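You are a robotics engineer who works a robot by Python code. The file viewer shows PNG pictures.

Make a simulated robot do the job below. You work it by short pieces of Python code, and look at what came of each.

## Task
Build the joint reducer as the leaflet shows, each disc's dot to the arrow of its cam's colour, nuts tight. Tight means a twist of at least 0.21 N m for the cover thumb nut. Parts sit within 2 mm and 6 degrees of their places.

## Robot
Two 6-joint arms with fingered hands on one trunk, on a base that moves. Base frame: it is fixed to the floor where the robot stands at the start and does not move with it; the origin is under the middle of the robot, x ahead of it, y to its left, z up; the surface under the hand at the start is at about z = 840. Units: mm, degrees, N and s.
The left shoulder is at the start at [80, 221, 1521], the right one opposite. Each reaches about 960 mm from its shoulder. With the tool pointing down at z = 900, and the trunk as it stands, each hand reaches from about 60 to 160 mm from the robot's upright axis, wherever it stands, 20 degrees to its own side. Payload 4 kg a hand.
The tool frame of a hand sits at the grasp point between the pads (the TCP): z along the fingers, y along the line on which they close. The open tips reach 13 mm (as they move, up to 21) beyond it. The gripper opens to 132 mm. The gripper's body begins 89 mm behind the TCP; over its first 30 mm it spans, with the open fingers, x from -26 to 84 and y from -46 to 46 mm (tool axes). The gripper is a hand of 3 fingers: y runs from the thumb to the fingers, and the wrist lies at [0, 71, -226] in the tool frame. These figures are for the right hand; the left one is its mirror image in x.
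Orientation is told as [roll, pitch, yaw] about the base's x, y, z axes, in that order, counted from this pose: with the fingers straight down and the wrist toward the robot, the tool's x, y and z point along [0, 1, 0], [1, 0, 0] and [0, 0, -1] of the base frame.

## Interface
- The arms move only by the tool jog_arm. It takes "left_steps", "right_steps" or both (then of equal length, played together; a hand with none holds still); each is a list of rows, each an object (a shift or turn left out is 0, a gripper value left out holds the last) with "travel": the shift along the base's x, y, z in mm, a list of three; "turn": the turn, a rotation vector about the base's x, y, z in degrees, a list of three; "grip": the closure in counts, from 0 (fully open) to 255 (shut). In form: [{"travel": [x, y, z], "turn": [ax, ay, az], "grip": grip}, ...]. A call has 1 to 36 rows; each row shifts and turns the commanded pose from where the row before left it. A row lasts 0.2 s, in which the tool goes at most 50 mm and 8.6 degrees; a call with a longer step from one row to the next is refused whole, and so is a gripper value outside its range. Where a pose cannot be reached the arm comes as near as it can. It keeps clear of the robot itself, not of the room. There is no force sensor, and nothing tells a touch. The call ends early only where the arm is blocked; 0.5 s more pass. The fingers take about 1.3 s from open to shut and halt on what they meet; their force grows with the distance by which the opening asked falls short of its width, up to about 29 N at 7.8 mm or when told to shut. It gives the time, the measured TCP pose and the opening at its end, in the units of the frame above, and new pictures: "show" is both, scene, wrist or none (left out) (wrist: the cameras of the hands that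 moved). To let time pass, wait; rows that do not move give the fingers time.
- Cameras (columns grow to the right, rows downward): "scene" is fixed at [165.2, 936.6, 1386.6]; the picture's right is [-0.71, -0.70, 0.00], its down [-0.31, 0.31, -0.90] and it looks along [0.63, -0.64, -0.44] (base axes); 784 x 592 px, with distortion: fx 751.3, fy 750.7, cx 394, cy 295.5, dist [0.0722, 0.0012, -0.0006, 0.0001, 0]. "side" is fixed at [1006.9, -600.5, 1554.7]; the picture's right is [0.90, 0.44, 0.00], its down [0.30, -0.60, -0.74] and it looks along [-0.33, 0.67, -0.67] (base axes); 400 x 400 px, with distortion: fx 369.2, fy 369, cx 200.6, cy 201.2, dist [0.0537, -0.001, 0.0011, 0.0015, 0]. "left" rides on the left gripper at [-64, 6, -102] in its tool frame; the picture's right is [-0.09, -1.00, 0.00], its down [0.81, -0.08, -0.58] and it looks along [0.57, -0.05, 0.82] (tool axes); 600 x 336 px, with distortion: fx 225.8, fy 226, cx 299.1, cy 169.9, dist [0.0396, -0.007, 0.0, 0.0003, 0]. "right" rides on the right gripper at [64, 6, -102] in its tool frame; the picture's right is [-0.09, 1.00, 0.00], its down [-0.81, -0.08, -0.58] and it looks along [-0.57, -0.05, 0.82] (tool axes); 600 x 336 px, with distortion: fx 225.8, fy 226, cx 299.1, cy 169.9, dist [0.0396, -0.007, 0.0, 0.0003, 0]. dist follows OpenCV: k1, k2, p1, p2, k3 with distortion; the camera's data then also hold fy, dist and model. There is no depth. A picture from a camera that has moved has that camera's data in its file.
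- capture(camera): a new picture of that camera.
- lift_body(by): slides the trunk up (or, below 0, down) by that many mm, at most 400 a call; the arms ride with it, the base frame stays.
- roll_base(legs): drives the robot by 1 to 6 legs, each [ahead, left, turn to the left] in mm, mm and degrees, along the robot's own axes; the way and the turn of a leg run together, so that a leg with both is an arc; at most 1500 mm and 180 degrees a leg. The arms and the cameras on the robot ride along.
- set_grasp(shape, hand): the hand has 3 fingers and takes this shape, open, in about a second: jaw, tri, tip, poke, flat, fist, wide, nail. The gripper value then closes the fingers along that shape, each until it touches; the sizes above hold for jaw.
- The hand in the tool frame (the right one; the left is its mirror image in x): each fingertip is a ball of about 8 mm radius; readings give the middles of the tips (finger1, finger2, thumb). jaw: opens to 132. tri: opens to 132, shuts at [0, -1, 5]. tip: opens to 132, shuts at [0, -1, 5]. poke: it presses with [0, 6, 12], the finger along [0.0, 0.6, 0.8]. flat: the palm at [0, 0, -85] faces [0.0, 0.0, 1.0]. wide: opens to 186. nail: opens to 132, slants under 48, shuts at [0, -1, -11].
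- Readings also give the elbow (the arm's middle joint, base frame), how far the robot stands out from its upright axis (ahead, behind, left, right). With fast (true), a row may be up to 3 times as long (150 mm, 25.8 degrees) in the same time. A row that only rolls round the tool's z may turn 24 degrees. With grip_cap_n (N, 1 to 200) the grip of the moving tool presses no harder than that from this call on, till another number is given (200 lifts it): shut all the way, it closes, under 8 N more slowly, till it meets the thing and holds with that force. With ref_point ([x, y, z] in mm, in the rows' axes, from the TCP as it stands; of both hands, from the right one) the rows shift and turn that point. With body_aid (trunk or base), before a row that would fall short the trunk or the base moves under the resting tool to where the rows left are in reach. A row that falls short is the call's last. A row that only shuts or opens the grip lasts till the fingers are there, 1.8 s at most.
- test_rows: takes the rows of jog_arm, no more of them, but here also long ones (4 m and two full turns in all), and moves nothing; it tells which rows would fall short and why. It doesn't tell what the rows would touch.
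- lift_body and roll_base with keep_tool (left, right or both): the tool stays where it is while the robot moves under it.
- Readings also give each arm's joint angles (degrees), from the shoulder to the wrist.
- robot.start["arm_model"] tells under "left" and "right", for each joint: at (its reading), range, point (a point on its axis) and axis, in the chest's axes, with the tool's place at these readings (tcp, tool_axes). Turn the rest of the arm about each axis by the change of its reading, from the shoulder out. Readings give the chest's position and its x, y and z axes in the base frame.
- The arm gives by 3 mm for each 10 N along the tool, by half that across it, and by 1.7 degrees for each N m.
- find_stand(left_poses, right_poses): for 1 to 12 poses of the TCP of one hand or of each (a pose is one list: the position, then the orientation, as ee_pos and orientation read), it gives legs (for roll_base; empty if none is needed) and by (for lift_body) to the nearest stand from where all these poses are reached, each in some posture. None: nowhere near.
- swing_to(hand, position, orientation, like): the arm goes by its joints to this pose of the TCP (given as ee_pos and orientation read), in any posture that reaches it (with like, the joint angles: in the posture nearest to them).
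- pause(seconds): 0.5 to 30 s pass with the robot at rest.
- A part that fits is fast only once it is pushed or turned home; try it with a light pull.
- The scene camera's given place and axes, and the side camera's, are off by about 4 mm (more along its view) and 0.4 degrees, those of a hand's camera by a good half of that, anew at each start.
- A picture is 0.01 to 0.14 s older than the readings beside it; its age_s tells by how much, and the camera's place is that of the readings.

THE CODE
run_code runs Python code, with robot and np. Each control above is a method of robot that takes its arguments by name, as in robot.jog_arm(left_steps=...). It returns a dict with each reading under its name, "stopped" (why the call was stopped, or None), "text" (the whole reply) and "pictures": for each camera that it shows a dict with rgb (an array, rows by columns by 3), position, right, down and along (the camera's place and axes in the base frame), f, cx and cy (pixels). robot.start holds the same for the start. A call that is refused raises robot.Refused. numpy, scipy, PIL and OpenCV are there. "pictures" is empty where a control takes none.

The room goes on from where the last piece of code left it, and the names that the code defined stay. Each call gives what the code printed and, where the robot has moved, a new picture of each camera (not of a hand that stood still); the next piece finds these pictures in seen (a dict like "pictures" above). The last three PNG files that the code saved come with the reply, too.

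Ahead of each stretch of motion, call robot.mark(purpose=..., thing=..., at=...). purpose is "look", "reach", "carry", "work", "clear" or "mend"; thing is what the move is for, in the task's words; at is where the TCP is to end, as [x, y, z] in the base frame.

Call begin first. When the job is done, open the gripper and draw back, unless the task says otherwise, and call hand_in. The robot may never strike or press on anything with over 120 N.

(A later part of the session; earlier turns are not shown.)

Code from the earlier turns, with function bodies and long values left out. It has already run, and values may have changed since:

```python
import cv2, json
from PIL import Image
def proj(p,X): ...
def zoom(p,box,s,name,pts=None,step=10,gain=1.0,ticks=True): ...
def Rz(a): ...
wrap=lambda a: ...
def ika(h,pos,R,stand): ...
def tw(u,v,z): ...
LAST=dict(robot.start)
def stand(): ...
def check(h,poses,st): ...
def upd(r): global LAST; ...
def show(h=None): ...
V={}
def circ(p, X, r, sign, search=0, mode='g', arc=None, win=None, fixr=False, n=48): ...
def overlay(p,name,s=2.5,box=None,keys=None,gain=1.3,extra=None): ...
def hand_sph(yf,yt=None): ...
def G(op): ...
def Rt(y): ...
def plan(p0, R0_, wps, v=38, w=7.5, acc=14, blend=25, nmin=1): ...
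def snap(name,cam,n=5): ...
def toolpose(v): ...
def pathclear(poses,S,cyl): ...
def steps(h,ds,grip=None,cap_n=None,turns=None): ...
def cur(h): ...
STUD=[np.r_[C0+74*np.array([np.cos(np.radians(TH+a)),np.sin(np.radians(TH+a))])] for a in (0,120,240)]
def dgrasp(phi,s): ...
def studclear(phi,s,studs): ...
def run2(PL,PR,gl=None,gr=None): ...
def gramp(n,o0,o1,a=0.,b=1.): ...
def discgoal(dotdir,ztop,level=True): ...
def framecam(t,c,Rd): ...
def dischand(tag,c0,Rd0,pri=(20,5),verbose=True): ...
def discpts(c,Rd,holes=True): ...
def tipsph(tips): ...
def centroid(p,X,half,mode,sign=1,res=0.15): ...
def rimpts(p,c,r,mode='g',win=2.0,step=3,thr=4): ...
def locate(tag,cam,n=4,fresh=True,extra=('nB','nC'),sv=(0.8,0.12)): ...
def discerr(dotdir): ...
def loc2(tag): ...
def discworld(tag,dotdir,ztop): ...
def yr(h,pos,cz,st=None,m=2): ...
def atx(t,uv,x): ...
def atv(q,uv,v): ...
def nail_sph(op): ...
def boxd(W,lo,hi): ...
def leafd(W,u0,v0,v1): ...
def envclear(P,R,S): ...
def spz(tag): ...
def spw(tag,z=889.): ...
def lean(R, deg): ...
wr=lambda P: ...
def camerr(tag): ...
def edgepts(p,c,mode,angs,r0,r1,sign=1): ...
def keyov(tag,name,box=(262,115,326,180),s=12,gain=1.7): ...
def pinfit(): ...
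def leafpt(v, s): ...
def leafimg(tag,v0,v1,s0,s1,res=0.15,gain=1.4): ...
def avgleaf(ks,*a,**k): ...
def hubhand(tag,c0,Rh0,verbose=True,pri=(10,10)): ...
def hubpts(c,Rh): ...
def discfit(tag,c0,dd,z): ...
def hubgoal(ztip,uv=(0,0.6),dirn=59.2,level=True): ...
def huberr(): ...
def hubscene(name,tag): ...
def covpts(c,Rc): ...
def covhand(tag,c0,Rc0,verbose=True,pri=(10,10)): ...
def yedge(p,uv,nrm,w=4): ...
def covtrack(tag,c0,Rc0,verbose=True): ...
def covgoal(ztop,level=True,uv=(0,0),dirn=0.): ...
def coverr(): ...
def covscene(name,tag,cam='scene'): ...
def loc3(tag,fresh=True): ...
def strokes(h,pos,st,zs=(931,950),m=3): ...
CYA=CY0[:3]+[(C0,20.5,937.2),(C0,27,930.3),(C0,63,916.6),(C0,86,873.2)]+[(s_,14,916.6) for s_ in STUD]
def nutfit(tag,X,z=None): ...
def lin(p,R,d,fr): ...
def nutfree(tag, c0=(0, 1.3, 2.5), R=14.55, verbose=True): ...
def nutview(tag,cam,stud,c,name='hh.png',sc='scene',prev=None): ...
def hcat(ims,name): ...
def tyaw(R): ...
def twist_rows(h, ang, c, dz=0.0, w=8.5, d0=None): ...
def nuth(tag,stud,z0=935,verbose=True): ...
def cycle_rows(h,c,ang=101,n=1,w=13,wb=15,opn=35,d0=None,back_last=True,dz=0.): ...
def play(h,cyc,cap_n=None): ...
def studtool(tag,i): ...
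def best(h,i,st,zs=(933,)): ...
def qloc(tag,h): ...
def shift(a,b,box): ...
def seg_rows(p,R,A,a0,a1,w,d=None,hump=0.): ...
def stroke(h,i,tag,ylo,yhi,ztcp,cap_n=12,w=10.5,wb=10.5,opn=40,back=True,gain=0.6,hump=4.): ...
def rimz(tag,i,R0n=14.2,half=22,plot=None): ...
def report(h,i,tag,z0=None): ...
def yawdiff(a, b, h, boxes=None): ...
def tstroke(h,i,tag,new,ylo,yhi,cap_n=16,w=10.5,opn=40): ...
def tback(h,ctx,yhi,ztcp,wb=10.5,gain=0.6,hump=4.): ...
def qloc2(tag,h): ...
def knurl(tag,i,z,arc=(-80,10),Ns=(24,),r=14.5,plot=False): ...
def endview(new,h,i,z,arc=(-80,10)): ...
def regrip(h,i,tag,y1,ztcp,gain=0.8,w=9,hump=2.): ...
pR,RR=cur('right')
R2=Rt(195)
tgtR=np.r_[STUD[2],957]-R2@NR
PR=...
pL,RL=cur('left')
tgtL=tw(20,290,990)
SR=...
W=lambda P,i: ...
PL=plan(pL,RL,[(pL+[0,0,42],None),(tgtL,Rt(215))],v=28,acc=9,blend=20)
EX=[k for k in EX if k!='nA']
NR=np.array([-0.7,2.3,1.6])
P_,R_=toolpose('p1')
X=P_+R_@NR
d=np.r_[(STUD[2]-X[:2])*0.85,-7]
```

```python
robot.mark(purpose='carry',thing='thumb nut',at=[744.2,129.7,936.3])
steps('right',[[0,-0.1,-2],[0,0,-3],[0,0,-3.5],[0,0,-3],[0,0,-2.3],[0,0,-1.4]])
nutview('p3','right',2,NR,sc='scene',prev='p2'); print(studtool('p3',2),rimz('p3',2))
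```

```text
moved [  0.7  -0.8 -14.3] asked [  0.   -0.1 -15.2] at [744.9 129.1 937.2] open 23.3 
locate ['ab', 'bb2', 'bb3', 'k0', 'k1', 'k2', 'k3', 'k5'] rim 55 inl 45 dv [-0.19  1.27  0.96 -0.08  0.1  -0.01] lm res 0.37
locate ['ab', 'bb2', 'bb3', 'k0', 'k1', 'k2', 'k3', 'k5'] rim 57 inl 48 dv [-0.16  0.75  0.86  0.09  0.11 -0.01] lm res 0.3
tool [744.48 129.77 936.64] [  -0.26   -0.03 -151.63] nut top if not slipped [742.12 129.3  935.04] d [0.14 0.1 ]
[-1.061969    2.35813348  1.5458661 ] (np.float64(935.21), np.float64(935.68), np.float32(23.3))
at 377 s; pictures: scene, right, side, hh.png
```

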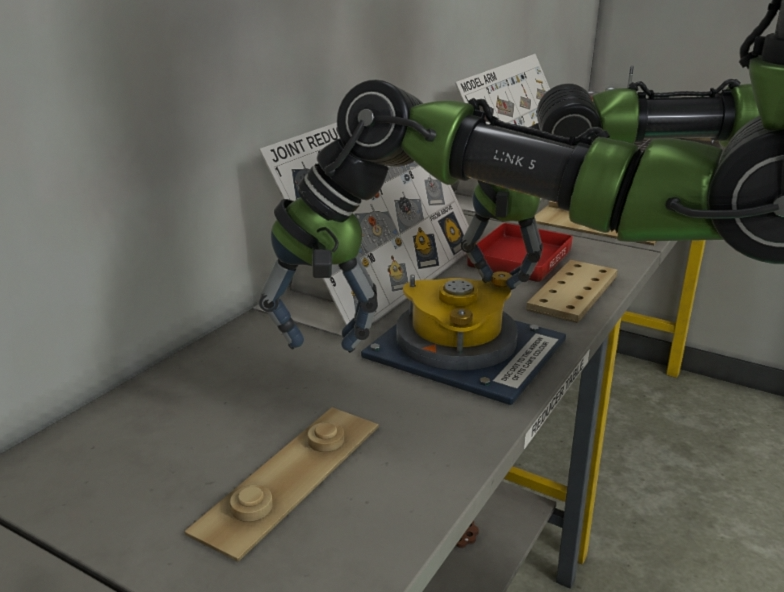

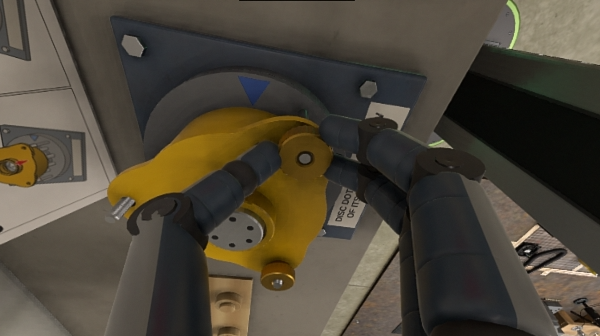

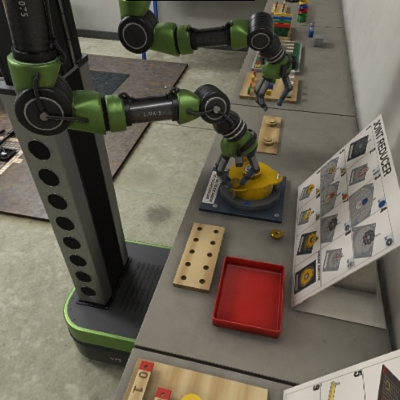

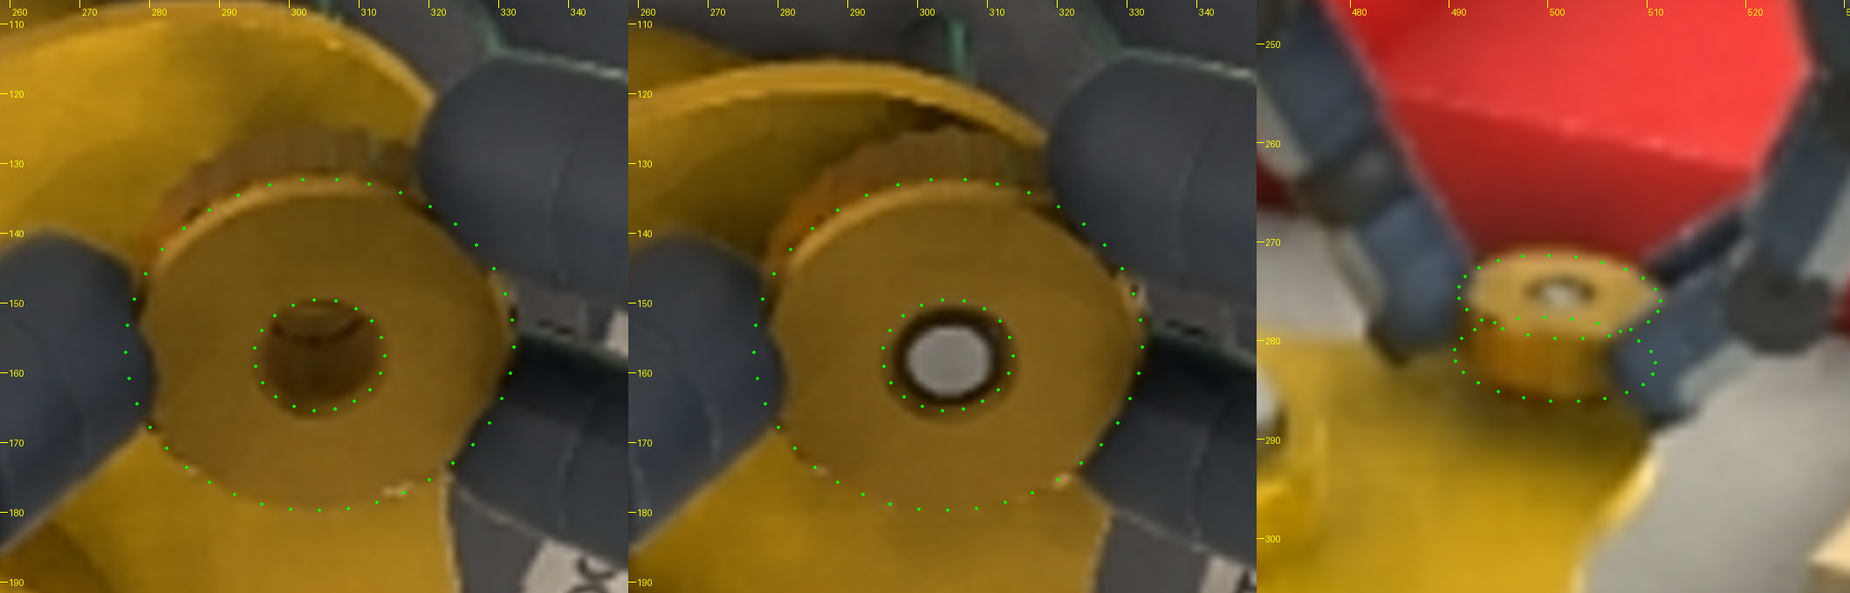

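```python
P_,R_=toolpose('p3'); cc=studtool('p3',2); p,R=cur('right'); y0=tyaw(R); A=p+R@np.array([cc[0],cc[1],0]); print(y0)
ctx=dict(p=p,R=R,A=A,y0=y0,cc=cc,z=P_[2]-1.6,ylo=93)
rows=seg_rows(p,R,A,0,93-y0,10,d=[0,0,-1.0]); print(robot.test_rows(right_steps=rows)['text'][:60])
robot.mark(purpose='work',thing='thumb nut',at=[742.6,127.0,935.5])
upd(robot.jog_arm(right_steps=rows)); assert not LAST['stopped'],LAST['text']
show('right'); snap('R1a','right',3)
upd(robot.jog_arm(right_steps=[{'grip':int(G(40))}])); snap('R1b','right',3); show('right')
endview('R1','right',2,935.2); print(studtool('R1b',2))
hcat([zoom(V[t],(262,112,348,195),7,None,gain=1.3) for t in('R1a','R1b')],'hh.png')
```

```text
194.96937218757944
every row is in reach
right fingertips at the last pose, as 
right [741.8, 125.6, 935.8] [-0.3, -0.1, 106.5] open 23.6 [[11.7, 17.9, 5.1], [-12.0, 19.1, 4.6], [-0.2, -19.5, 2.7]] [-35.1, 1.2, 0.0, 87.6, -35.2, -108.7, -63.2]
t 379.7 stop None base [333.1, 99.6, 13.8] chest [335.4, 98.5, 1581.7]
right [740.5, 125.4, 936.0] [-0.1, 0.0, 106.5] open 40.9 [[11.7, 27.4, 4.9], [-12.6, 27.4, 4.8], [0.4, -29.0, 4.1]] [-35.1, 1.3, 0.0, 87.3, -35.1, -108.7, -63.2]
t 381.0 stop None base [333.1, 99.6, 13.8] chest [335.0, 98.0, 1581.7]
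R1a [742.11 126.63 935.69] [ -0.29  -0.06 106.58] knurl [(28.0, 0.76, 7.1)] z [935.14, 934.8]
R1b [741.82 126.18 935.11] [  0.08   0.12 106.55] knurl [(28.0, 1.03, 11.2)] z [935.25, 934.87]
springback 0.03
[-1.67991654  3.07702966  0.00171962]
at 381 s; pictures: scene, right, side, hh.png
```

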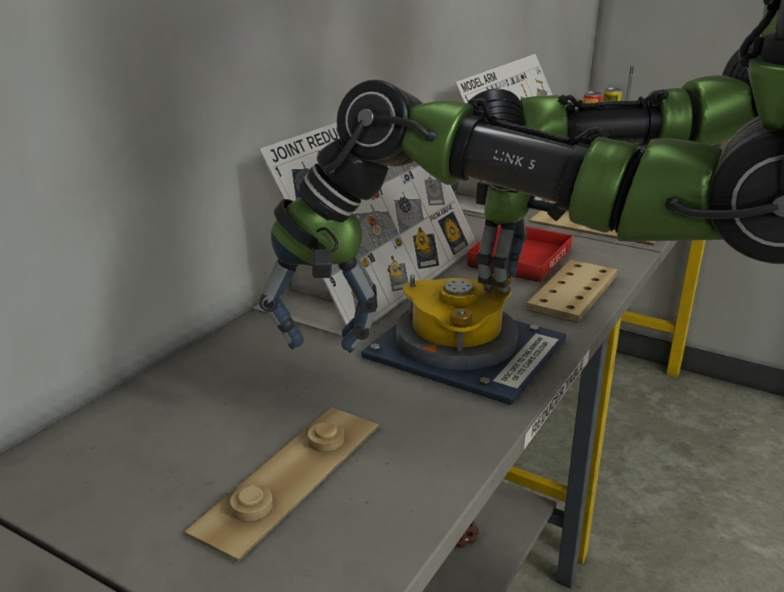

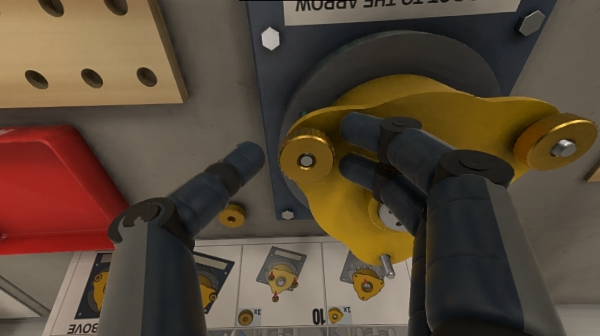

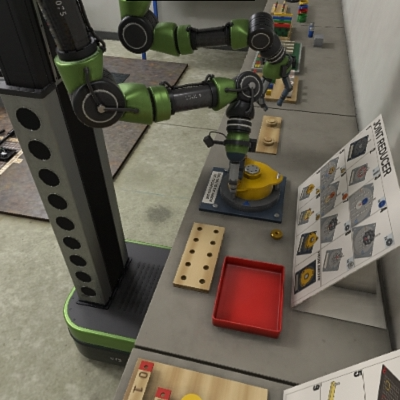

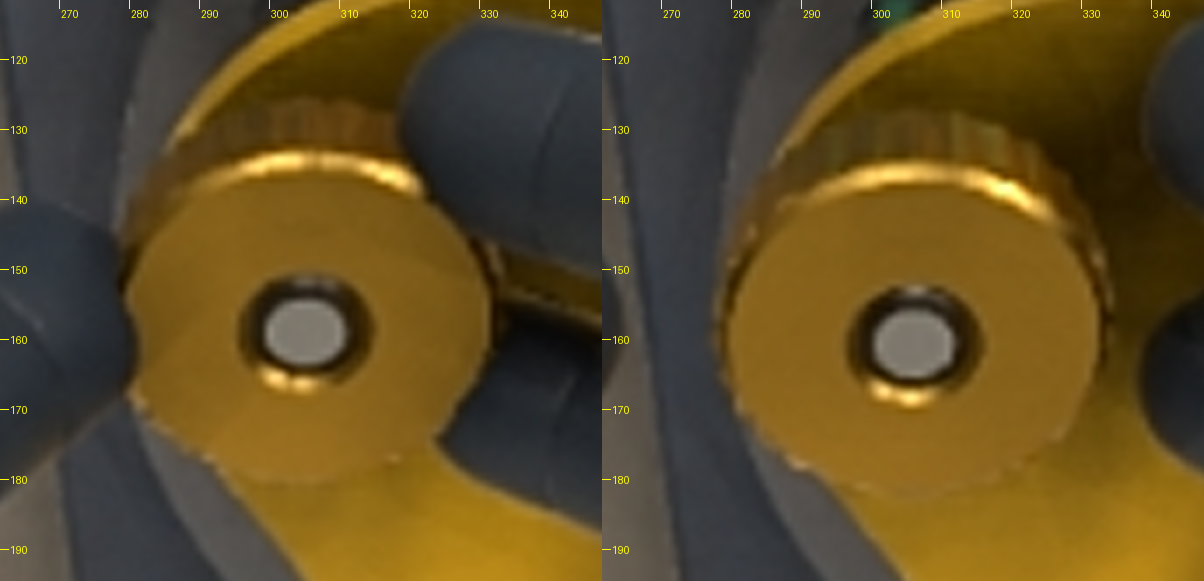

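```python
CT={'left':np.array([0,1.9]),'right':np.array([-0.6,2.2])}
def stroke(h,i,tag,ylo,yhi,ztcp,cap_n=12,w=10.5,wb=10.5,opn=40,back=True,gain=0.5,hump=4.):
    P_,R_=toolpose(tag); cc=studtool(tag,i); p,R=cur(h); y0=tyaw(R); y0+=360*round((yhi-y0)/360); e=cc[:2]-CT[h]
    assert np.linalg.norm(e)<3 and abs(P_[2]-ztcp)<2.5,(cc,P_)
    A=p+R@np.r_[CT[h]*0.7+cc[:2]*0.3,0]
    rows=[{'grip':int(G(8))}]+seg_rows(p,R,A,0,ylo-y0,w)
    if back:
        d=Rz(yhi-y0)@R@np.r_[e,0]; d[2]=ztcp-P_[2]; d=np.where(np.abs(d)>0.4,d*gain,0)
        rows+=[{'grip':int(G(opn))}]+seg_rows(p,R,A,ylo-y0,yhi-y0,wb,d,hump)
    t=robot.test_rows(**{h+'_steps':rows})['text']
    if not t.startswith('every row'): print(t); raise RuntimeError('reach')
    upd(robot.jog_arm(**{h+'_steps':rows},grip_cap_n=cap_n))
    if LAST['stopped']: print(LAST['text']); raise RuntimeError('stopped')
def regrip(h,i,tag,y1,ztcp,gain=0.6,w=10.5,hump=4.):
    P_,R_=toolpose(tag); cc=studtool(tag,i); p,R=P_,R_; y0=tyaw(R); y0+=360*round((y1-y0)/360)
    A=p+R@np.r_[CT[h],0]; d=R@np.r_[cc[:2]-CT[h],0]; d[2]=ztcp-P_[2]; print('stud in tool',cc.round(2),'corr',d.round(2))
    upd(robot.jog_arm(**{h+'_steps':seg_rows(p,R,A,0,y1-y0,w,d*gain,hump)})); assert not LAST['stopped'],LAST['text']
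robot.mark(purpose='work',thing='thumb nut',at=[744.2,129.7,934.8])
regrip('right',2,'R1b',196,935.0); report('right',2,'R1'); tag='R1'
for k,zt in zip(range(2,5),(934.8,934.6,934.4)):
    stroke('right',2,tag,93,196,zt); tag=f'R{k}'; report('right',2,tag)
hcat([zoom(V[t],(262,112,348,195),5,None,gain=1.5) for t in('R1','R2','R3','R4')],'hh.png')
```

```text
stud in tool [-1.68  3.08  0.  ] corr [ 0.79  1.15 -0.11]
R1 t 383.9 tcp z 935.38 yaw 195.9 stud in tool [0.68 2.83 0.29] nut z [935.25, 935.31, 24.299999237060547] open 41.1
R2 t 391.1 tcp z 935.73 yaw 196.2 stud in tool [-1.34  1.94  0.62] nut z [934.69, 934.61, 24.899999618530273] open 40.8
R3 t 398.3 tcp z 935.16 yaw 196.0 stud in tool [-1.16  1.91  0.05] nut z [934.48, 934.38, 16.799999237060547] open 40.5
R4 t 405.4 tcp z 934.55 yaw 195.8 stud in tool [-1.01  2.31 -0.55] nut z [934.15, 933.77, 18.700000762939453] open 40.6
at 405 s; pictures: scene, right, side, hh.png
```

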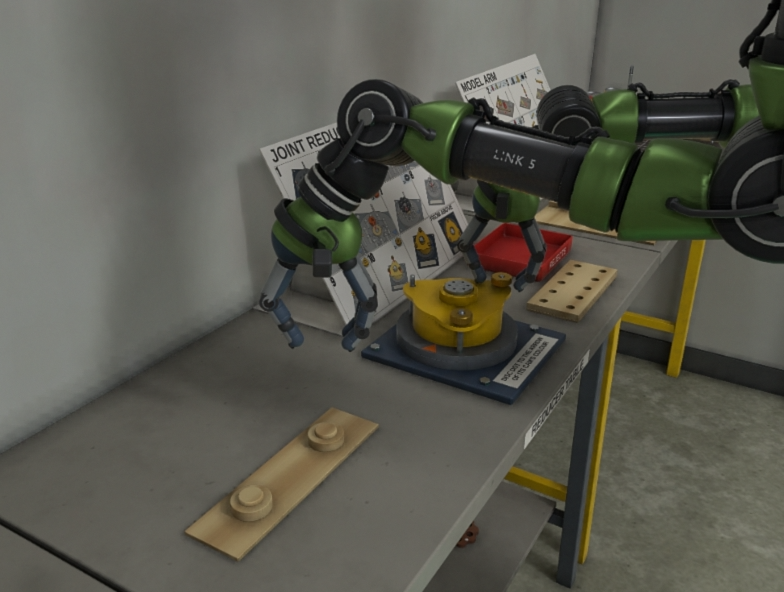

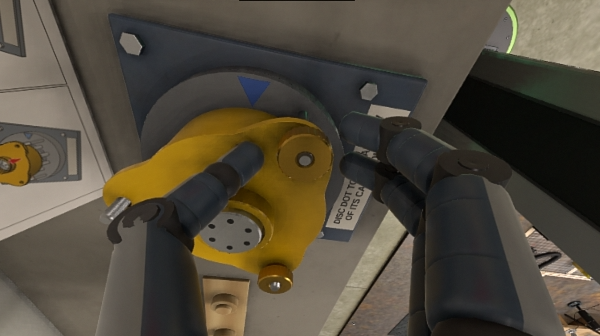

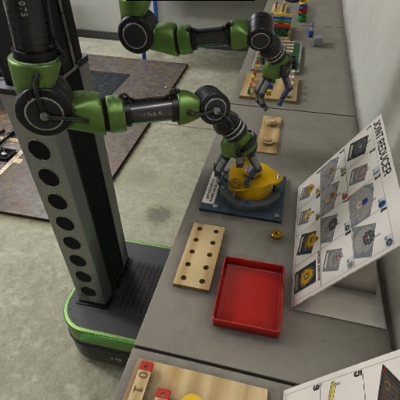

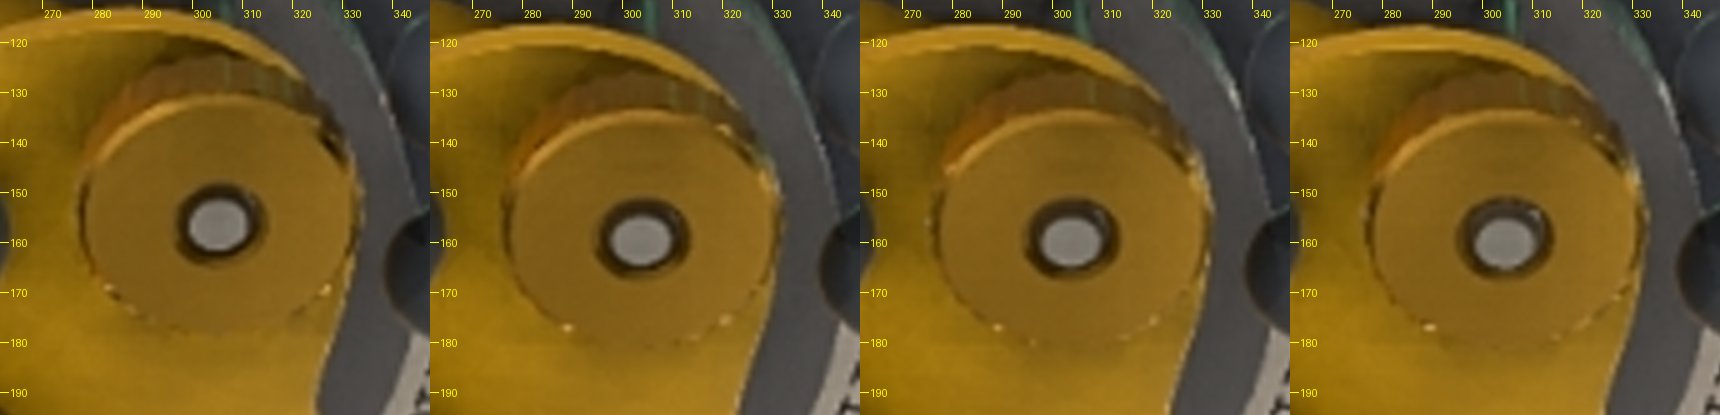

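```python
robot.mark(purpose='work',thing='thumb nut',at=[744.2,129.7,933.3])
for k,zt in zip(range(5,11),(934.2,934.0,933.8,933.6,933.4,933.3)):
    stroke('right',2,tag,93,196,zt); tag=f'R{k}'; report('right',2,tag)
hcat([zoom(V[t],(262,112,348,195),5,None,gain=1.5) for t in('R7','R8','R9','R10')],'hh.png')
```

```text
R5 t 412.6 tcp z 933.99 yaw 196.2 stud in tool [-1.53  2.34 -1.12] nut z [933.75, 933.49, 15.0] open 40.0
R6 t 419.8 tcp z 933.96 yaw 196.0 stud in tool [-0.57  2.43 -1.14] nut z [933.29, 933.03, 18.700000762939453] open 41.2
R7 t 427.0 tcp z 934.57 yaw 196.1 stud in tool [-0.43  2.31 -0.54] nut z [933.0, 932.67, 18.5] open 41.3
R8 t 434.1 tcp z 934.31 yaw 195.9 stud in tool [-1.01  2.99 -0.78] nut z [932.66, 932.41, 17.200000762939453] open 40.4
R9 t 441.3 tcp z 934.75 yaw 196.2 stud in tool [-0.88  2.53 -0.35] nut z [932.47, 932.23, 17.5] open 41.4
R10 t 448.6 tcp z 933.68 yaw 196.1 stud in tool [ 0.36  1.63 -1.42] nut z [932.15, 931.92, 16.899999618530273] open 39.3
at 449 s; pictures: scene, side, hh.png
```

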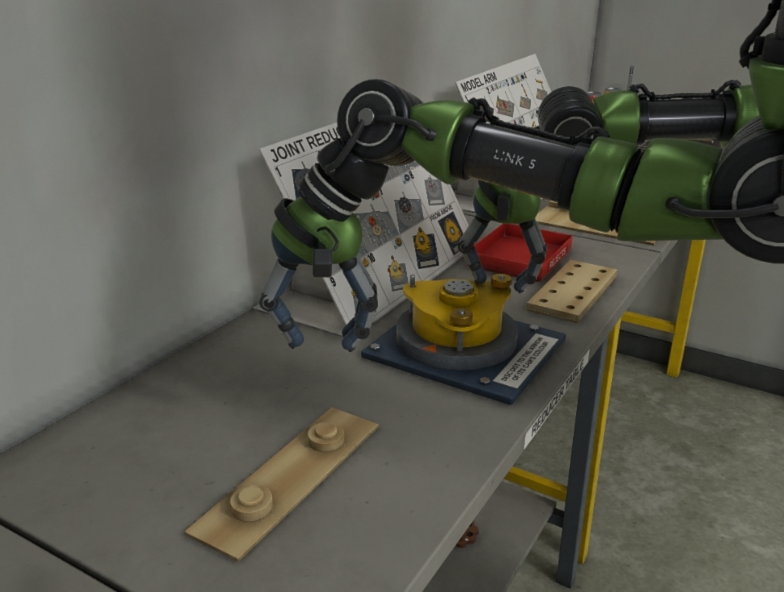

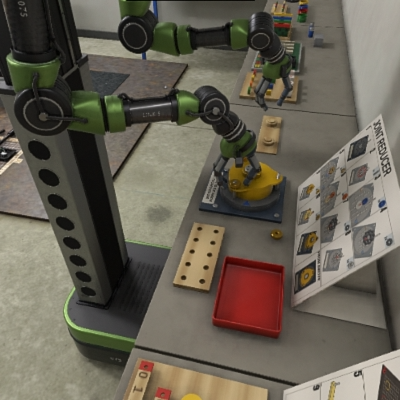

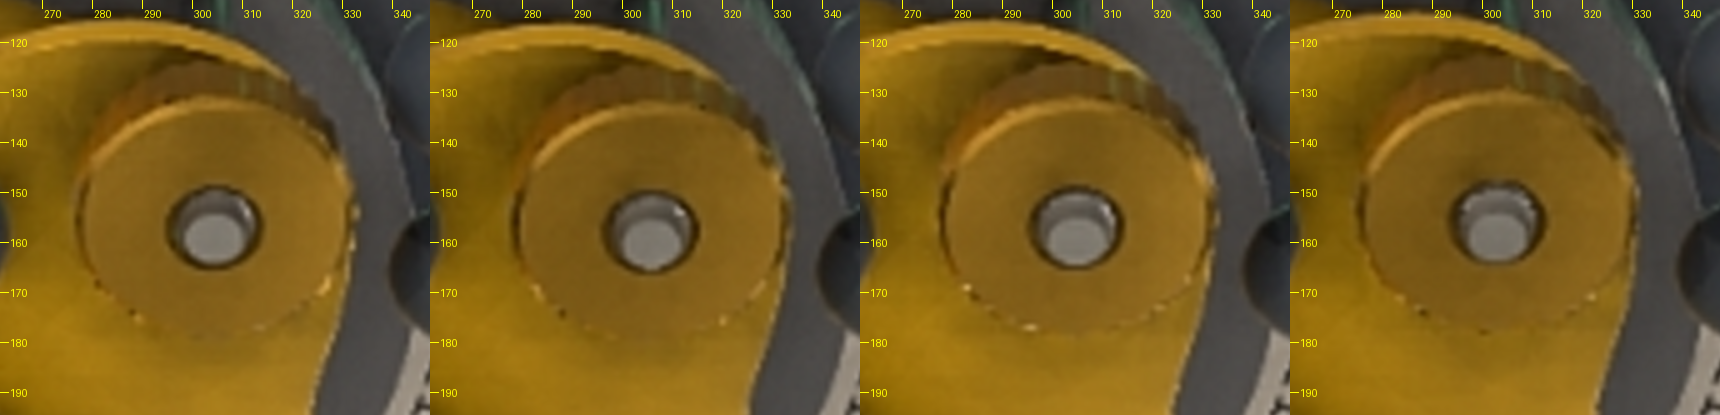

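```python
stroke('right',2,'R10',93,196,933.2); report('right',2,'R11')
def firm(h,i,tag,new,ylo,nseg=3,cap_n=24,w=9):
    P_,R_=toolpose(tag); cc=studtool(tag,i); p,R=cur(h); y0=tyaw(R); y0+=360*round((ylo+50-y0)/360)
    assert np.linalg.norm(cc[:2]-CT[h])<3
    A=p+R@np.r_[CT[h]*0.7+cc[:2]*0.3,0]; a=np.linspace(0,ylo-y0,nseg+1); yr0=LAST[h+'_orientation'][2]
    for k in range(nseg):
        rows=([{'grip':int(G(8))}] if k==0 else [])+seg_rows(p,R,A,a[k],a[k+1],w)
        upd(robot.jog_arm(**{h+'_steps':rows},grip_cap_n=cap_n)); assert not LAST['stopped'],LAST['text']
        lag=wrap(LAST[h+'_orientation'][2]-(yr0+a[k+1])); f=LAST[h+'_fingertips']
        print('turned',round(a[k+1]),'lag',round(lag,2),'tips',f,'pos',LAST[h+'_ee_pos'])
        if lag>0.55 or abs(f[0][1]-f[1][1])>5: print('resists'); break
    snap(new+'a',h,3)
robot.mark(purpose='work',thing='thumb nut',at=[742.4,127.0,933.2])
firm('right',2,'R11','R12',93)
```

```text
R11 t 455.9 tcp z 933.75 yaw 196.0 stud in tool [-1.71  2.73 -1.34] nut z [931.73, 931.51, 17.399999618530273] open 40.7
turned -34 lag 0.24 tips [[11.7, 10.7, 2.3], [-11.7, 20.3, 6.4], [0.0, -17.2, 2.9]] pos [743.9, 121.2, 932.4]
resists
at 458 s; pictures: scene, right, side
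```

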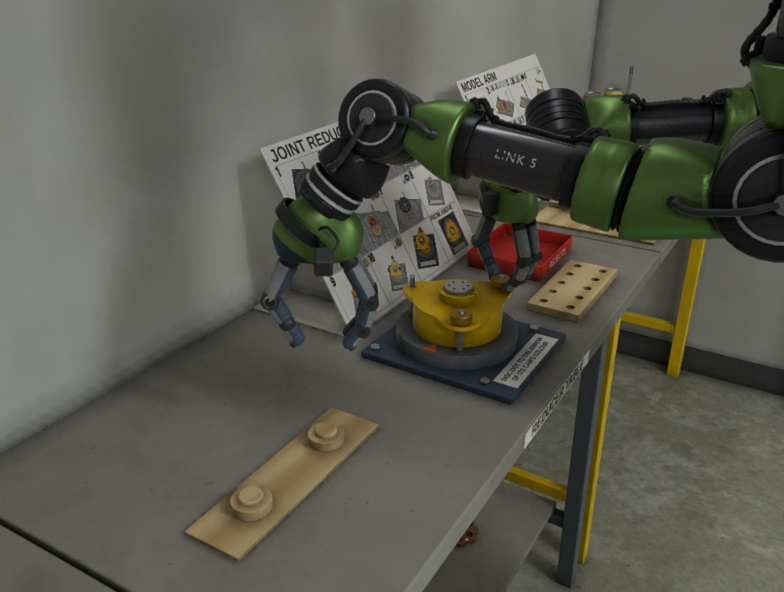

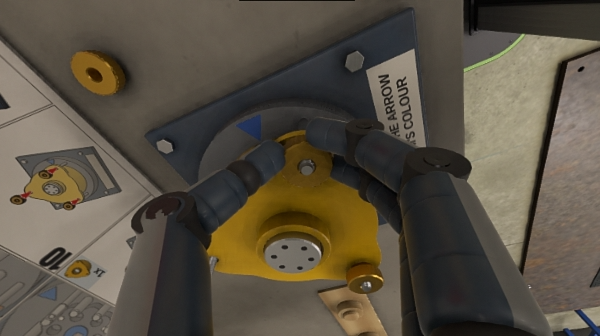

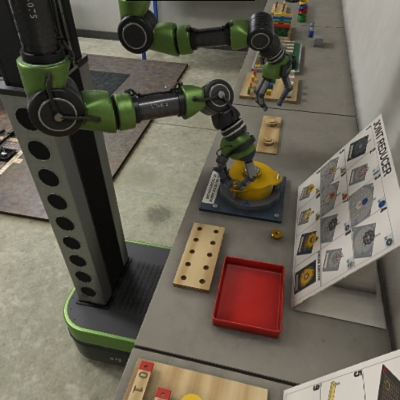

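```python
show('right')
upd(robot.jog_arm(right_steps=[{'grip':int(G(40))}])); snap('R12b','right',4); show('right')
endview('R12','right',2,931.4); print(studtool('R12b',2))
hcat([zoom(V[t],(255,105,355,200),6,None,gain=1.6) for t in('R11','R12a','R12b')],'hh.png')
```

```text
right [743.9, 121.2, 932.4] [0.2, -0.1, 175.3] open 18.9 [[11.7, 10.7, 2.3], [-11.7, 20.3, 6.4], [0.0, -17.2, 2.9]] [-33.9, -10.5, 0.0, 99.0, -34.0, -65.8, -119.8]
t 458.3 stop None base [333.1, 99.4, 13.8] chest [336.1, 96.6, 1582.4]
right [743.5, 127.6, 933.2] [-0.2, 0.1, 175.2] open 41.0 [[12.5, 28.8, 5.3], [-11.8, 28.4, 5.3], [-0.1, -28.9, 3.6]] [-34.3, -10.5, 0.0, 99.0, -34.3, -65.7, -119.1]
t 459.8 stop None base [333.1, 99.7, 13.8] chest [335.3, 98.5, 1582.5]
R12a [744.34 123.33 932.68] [  0.03  -0.2  175.21] knurl [(28.0, 0.81, 4.7)] z [935.52, 931.54]
R12b [743.98 127.4  933.5 ] [ -0.22  -0.02 175.2 ] knurl [(28.0, 0.59, 8.7)] z [931.61, 931.4]
springback 0.01
[-1.96170957  2.00734854 -1.59234652]
at 460 s; pictures: scene, right, side, hh.png
```

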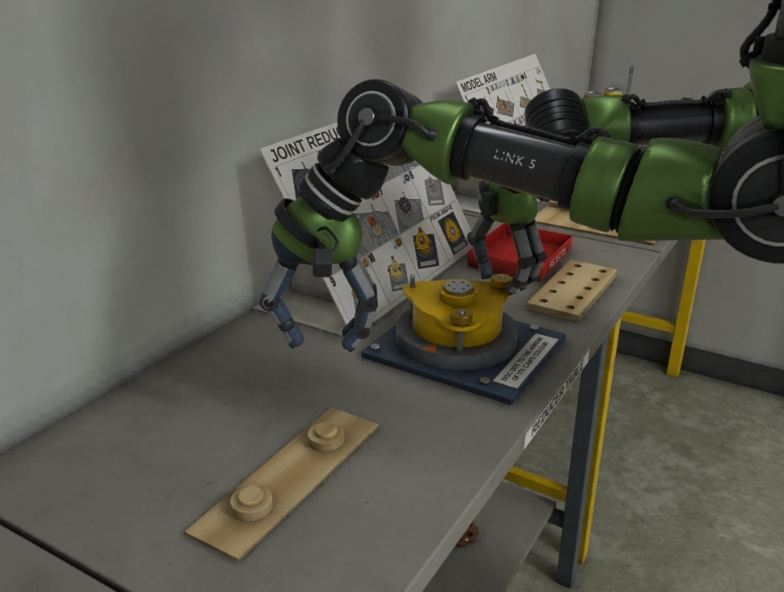

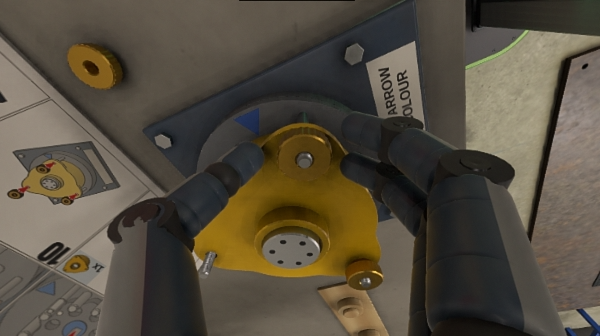

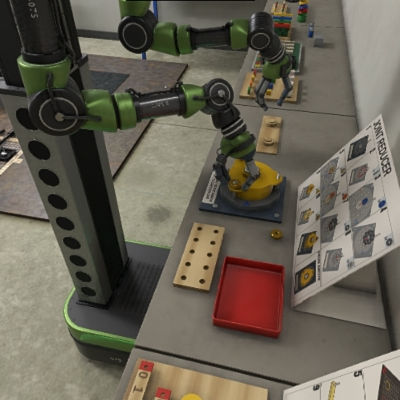

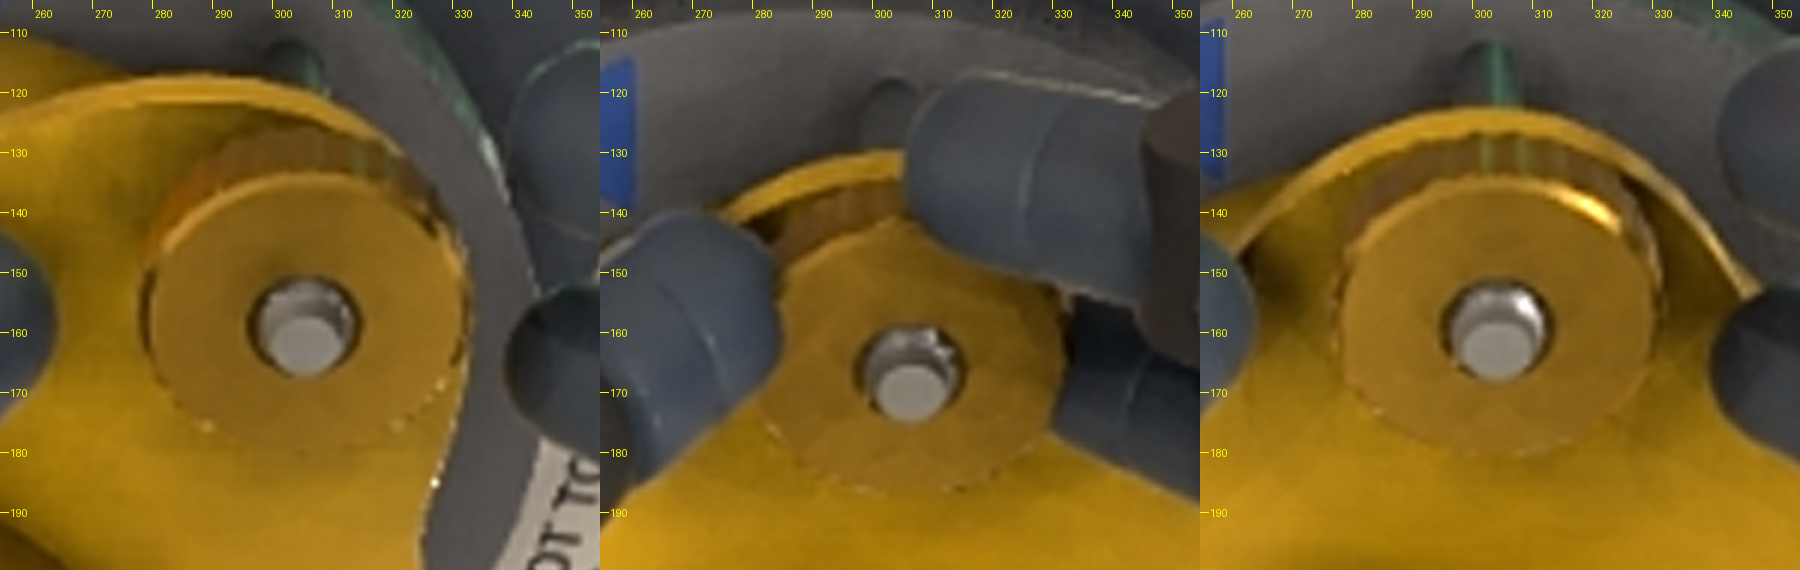

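```python
CT['right']=np.array([0.2,2.2])
P_,R_=toolpose('R12b'); cc=studtool('R12b',2); p,R=cur('right'); y0=tyaw(R); d=R@np.r_[cc[:2]-CT['right'],0]*0.85
A=p+d+R@np.r_[CT['right'],0]
rows=[{'travel':[float(x) for x in d]},{'grip':int(G(8))}]+seg_rows(p+d,R,A,0,93-y0,10)
robot.mark(purpose='work',thing='thumb nut',at=[742.4,127.0,933.3])
upd(robot.jog_arm(right_steps=rows,grip_cap_n=12)); assert not LAST['stopped'],LAST['text']
show('right'); snap('R13a','right',3)
upd(robot.jog_arm(right_steps=[{'grip':int(G(40))}])); snap('R13b','right',4); show('right')
endview('R13','right',2,931.2); print(studtool('R13b',2))
hcat([zoom(V[t],(255,105,355,200),7,None,gain=1.5) for t in('R13a','R13b')],'hh.png')
```

```text
right [738.7, 125.5, 932.6] [0.2, 0.3, 106.4] open 21.2 [[12.4, 15.1, 4.0], [-12.4, 20.3, 4.8], [0.3, -17.9, 2.9]] [-35.2, 1.5, 0.0, 86.5, -35.1, -108.8, -63.0]
t 463.1 stop None base [333.0, 99.6, 13.8] chest [333.4, 98.4, 1582.3]
right [741.4, 126.2, 934.7] [-0.2, 0.3, 106.1] open 42.0 [[12.4, 29.4, 5.3], [-11.7, 28.7, 6.0], [-0.3, -29.1, 3.7]] [-35.1, 1.7, 0.0, 86.5, -35.1, -108.9, -62.7]
t 464.3 stop None base [333.2, 99.6, 13.8] chest [335.5, 98.9, 1581.6]
R13a [739.9  125.51 932.53] [  0.11   0.19 106.55] knurl [(28.0, 0.2, 8.7)] z [931.76, 931.69]
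R13b [742.86 127.4  933.76] [ -0.05   0.33 106.12] knurl [(28.0, 1.3, 9.8)] z [931.73, 931.51]
springback 0.43
[-0.10796887  2.22515744 -1.35228847]
at 464 s; pictures: scene, right, side, hh.png
```

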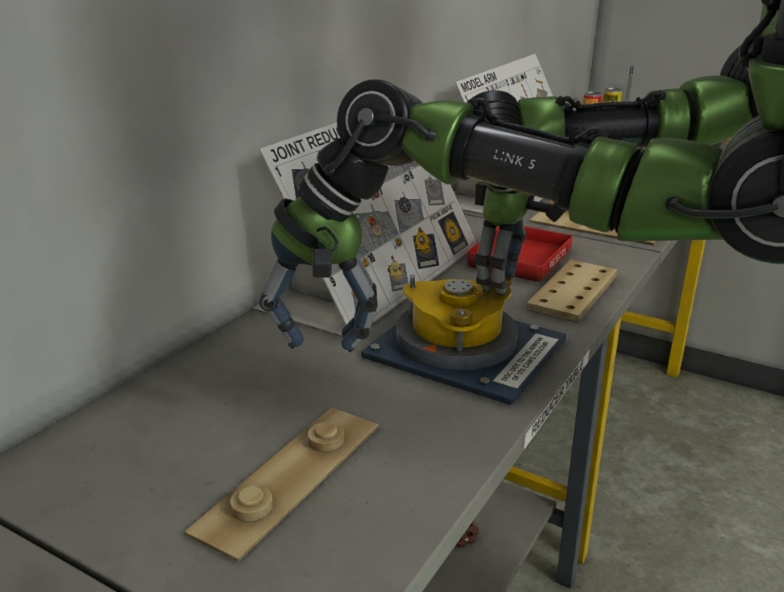

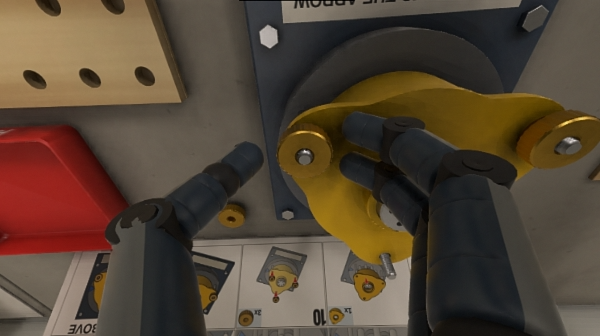

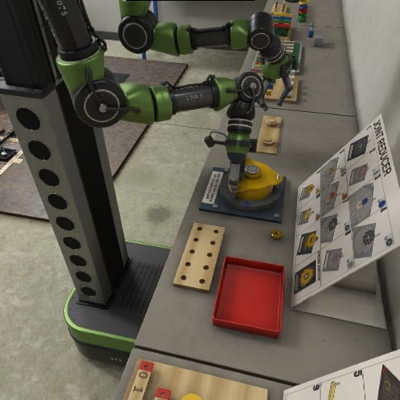

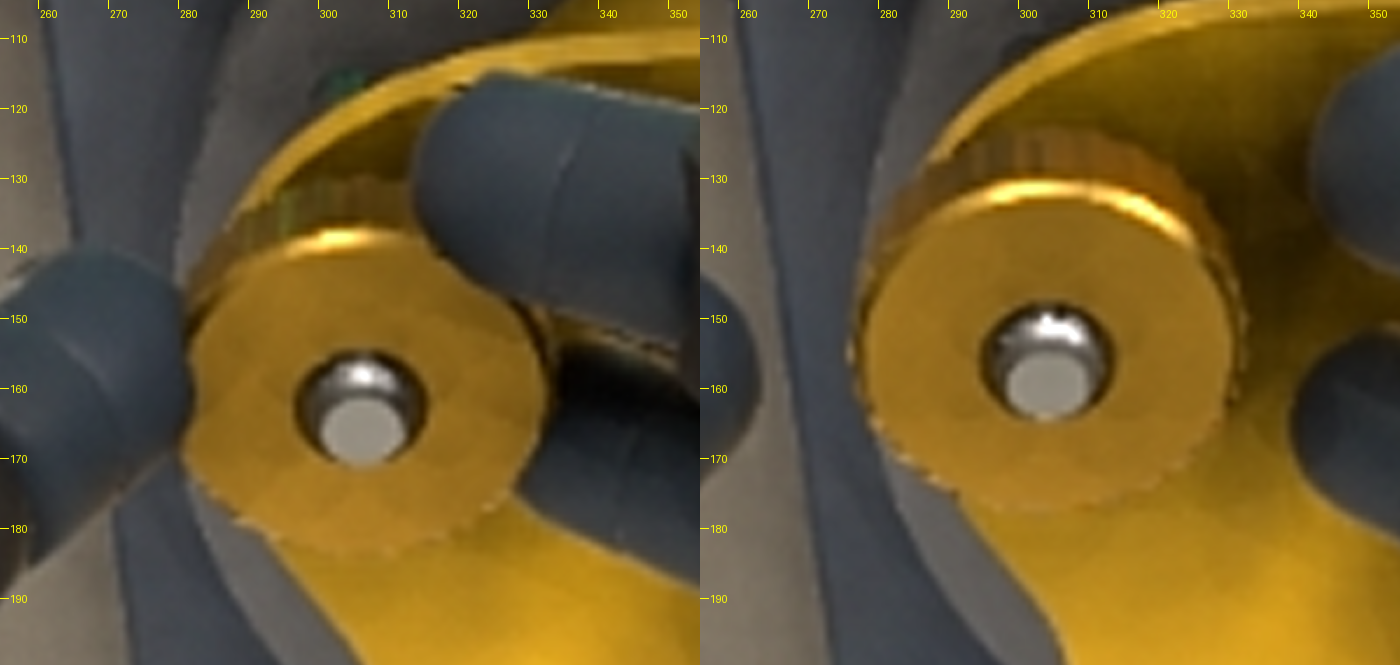

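```python
robot.mark(purpose='work',thing='thumb nut',at=[742.4,127.0,933.3])
CT['right']=np.array([0.5,2.2])
regrip('right',2,'R13b',112.3,933.2,gain=0.8,w=9,hump=1.5); report('right',2,'R13')
def unwrap(tag,i,zt,R=14.4,arc=(-75,75),zr=(-9.5,0.8)):
    p=V[tag]; Sc=circ(p,np.r_[STUD[i],935.1],3.1,1,search=2.5,mode='g',win=0.9)[0]
    e=p['position'][:2]-Sc[:2]; a0=np.degrees(np.arctan2(e[1],e[0])); return Sc,a0
def sidestrip(tag,i,zt,a0,half=70,R=14.4):
    p=V[tag]; Sc,_=unwrap(tag,i,zt); th=np.radians(a0+np.arange(-half,half,0.25)); zs=zt+np.arange(3,-14,-0.12)
    X=np.stack([Sc[0]+R*np.cos(th)[None]+0*zs[:,None],Sc[1]+R*np.sin(th)[None]+0*zs[:,None],zs[:,None]+0*th[None]],-1)
    uv=proj(p,X.reshape(-1,3)).astype(np.float32).reshape(len(zs),len(th),2)
    return cv2.remap(p.get('f32',p['rgb']).astype(np.float32),uv[...,0],uv[...,1],cv2.INTER_CUBIC)
def strips(tags,i,zt,name='st.png',gain=2.2):
    a0=unwrap(tags[0],i,zt)[1]; a=np.vstack([sidestrip(t,i,zt,a0) for t in tags]); im=Image.fromarray(np.clip(a*gain,0,255).astype(np.uint8)); im.resize((im.width*3,int(im.height*1.5)),Image.BICUBIC).save(name)
strips(['R13b','R13'],2,931.6)
```

```text
stud in tool [-0.11  2.23 -1.35] corr [ 0.58  0.19 -0.56]
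R13 t 465.6 tcp z 933.38 yaw 112.4 stud in tool [ 0.38  2.31 -1.72] nut z [931.77, 931.47, 60.70000076293945] open 41.7
at 466 s; pictures: scene, right, side, st.png
```

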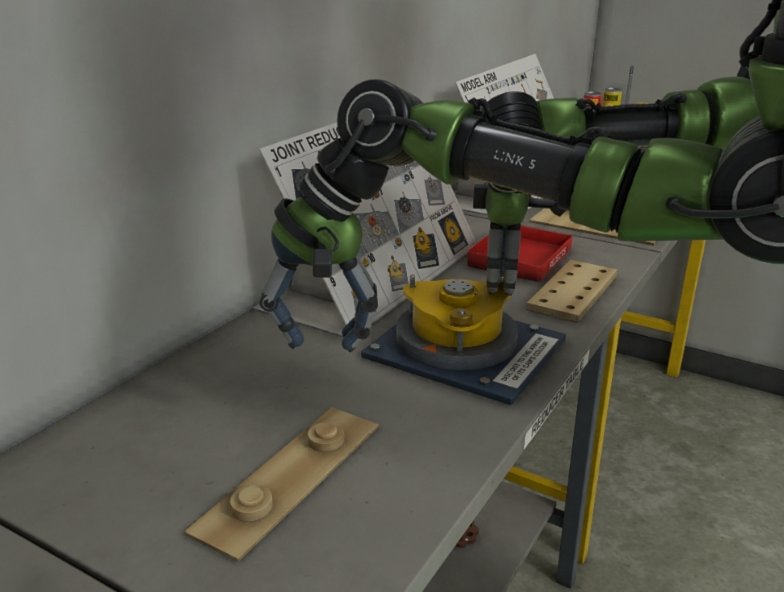

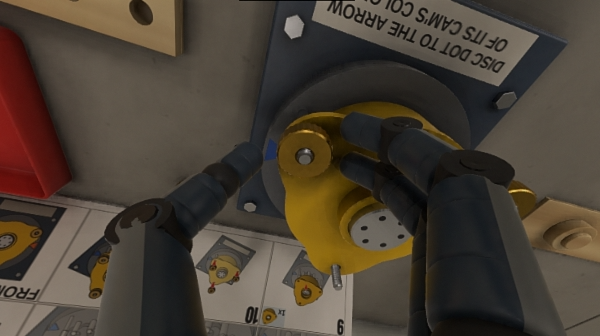

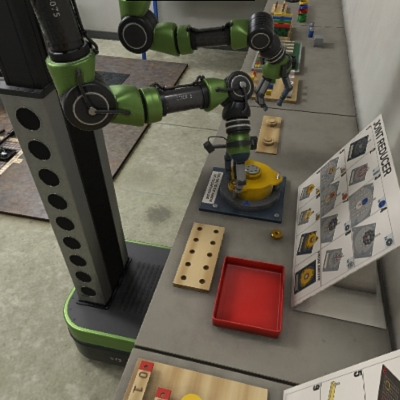

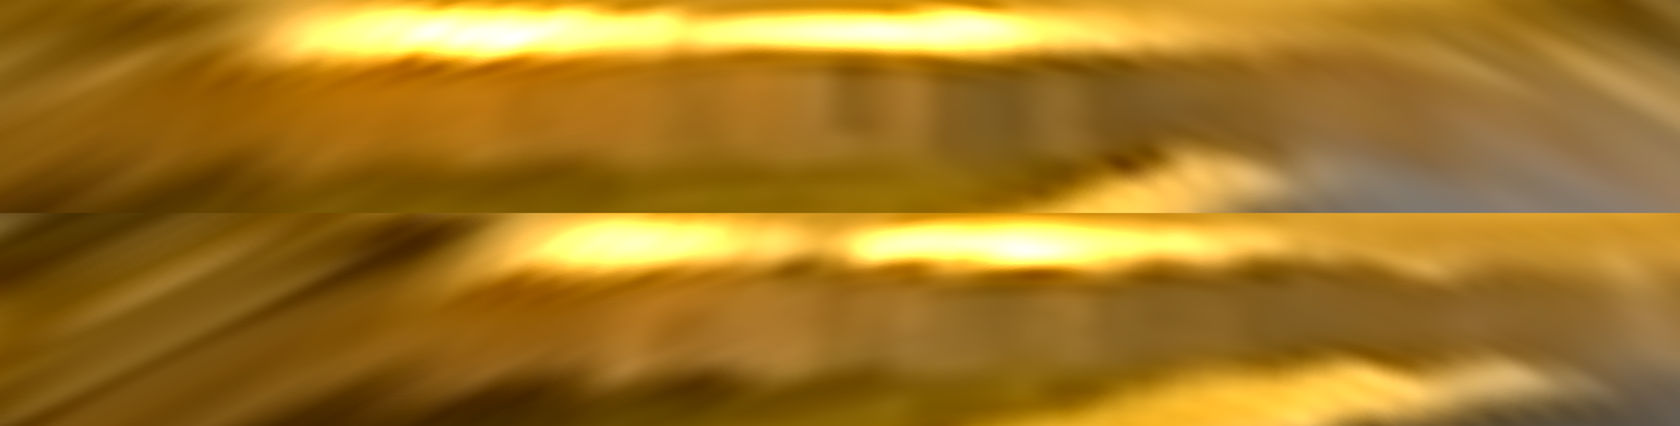

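```python
def final(h,i,tag,new,ylo,cap_n=26,w=6):
    cc=studtool(tag,i); p,R=cur(h); y0=tyaw(R); y0+=360*round((ylo-y0)/360); assert np.linalg.norm(cc[:2]-CT[h])<1.5
    A=p+R@np.r_[cc[:2],0]
    upd(robot.jog_arm(**{h+'_steps':[{'grip':int(G(8))}]+seg_rows(p,R,A,0,ylo-y0,w)},grip_cap_n=cap_n)); assert not LAST['stopped'],LAST['text']
    show(h); snap(new+'a',h,3)
    upd(robot.jog_arm(**{h+'_steps':[{'grip':int(G(40))}]})); snap(new+'b',h,6); show(h)
    endview(new,h,i,931.5)
final('right',2,'R13','R14',93)
strips(['R13b','R14b','R14a'],2,931.6)
hcat([zoom(V[t],(262,112,348,195),7,None,gain=1.5) for t in('R13b','R14a','R14b')],'hh.png')
```

```text
right [741.2, 126.4, 932.6] [0.1, 0.3, 106.6] open 21.9 [[11.8, 15.2, 3.7], [-12.2, 18.8, 4.9], [0.4, -18.1, 2.9]] [-35.1, 1.7, 0.0, 86.3, -35.1, -108.5, -63.1]
t 468.0 stop None base [333.0, 99.6, 13.8] chest [333.5, 98.3, 1582.1]
right [741.6, 128.7, 932.9] [0.1, 0.2, 106.3] open 40.5 [[12.3, 28.0, 5.2], [-12.5, 28.2, 6.4], [0.2, -28.4, 4.1]] [-35.1, 1.9, 0.0, 86.2, -35.1, -108.7, -62.9]
t 469.3 stop None base [333.2, 99.6, 13.8] chest [335.1, 98.1, 1582.4]
R14a [741.23 126.8  932.41] [  0.14   0.17 106.75] knurl [(28.0, 1.38, 3.9)] z [931.78, 931.59]
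R14b [743.3  127.79 933.06] [  0.2    0.34 106.42] knurl [(28.0, 1.04, 11.4)] z [931.59, 931.46]
springback 0.33
at 469 s; pictures: scene, right, side, st.png, hh.png
```

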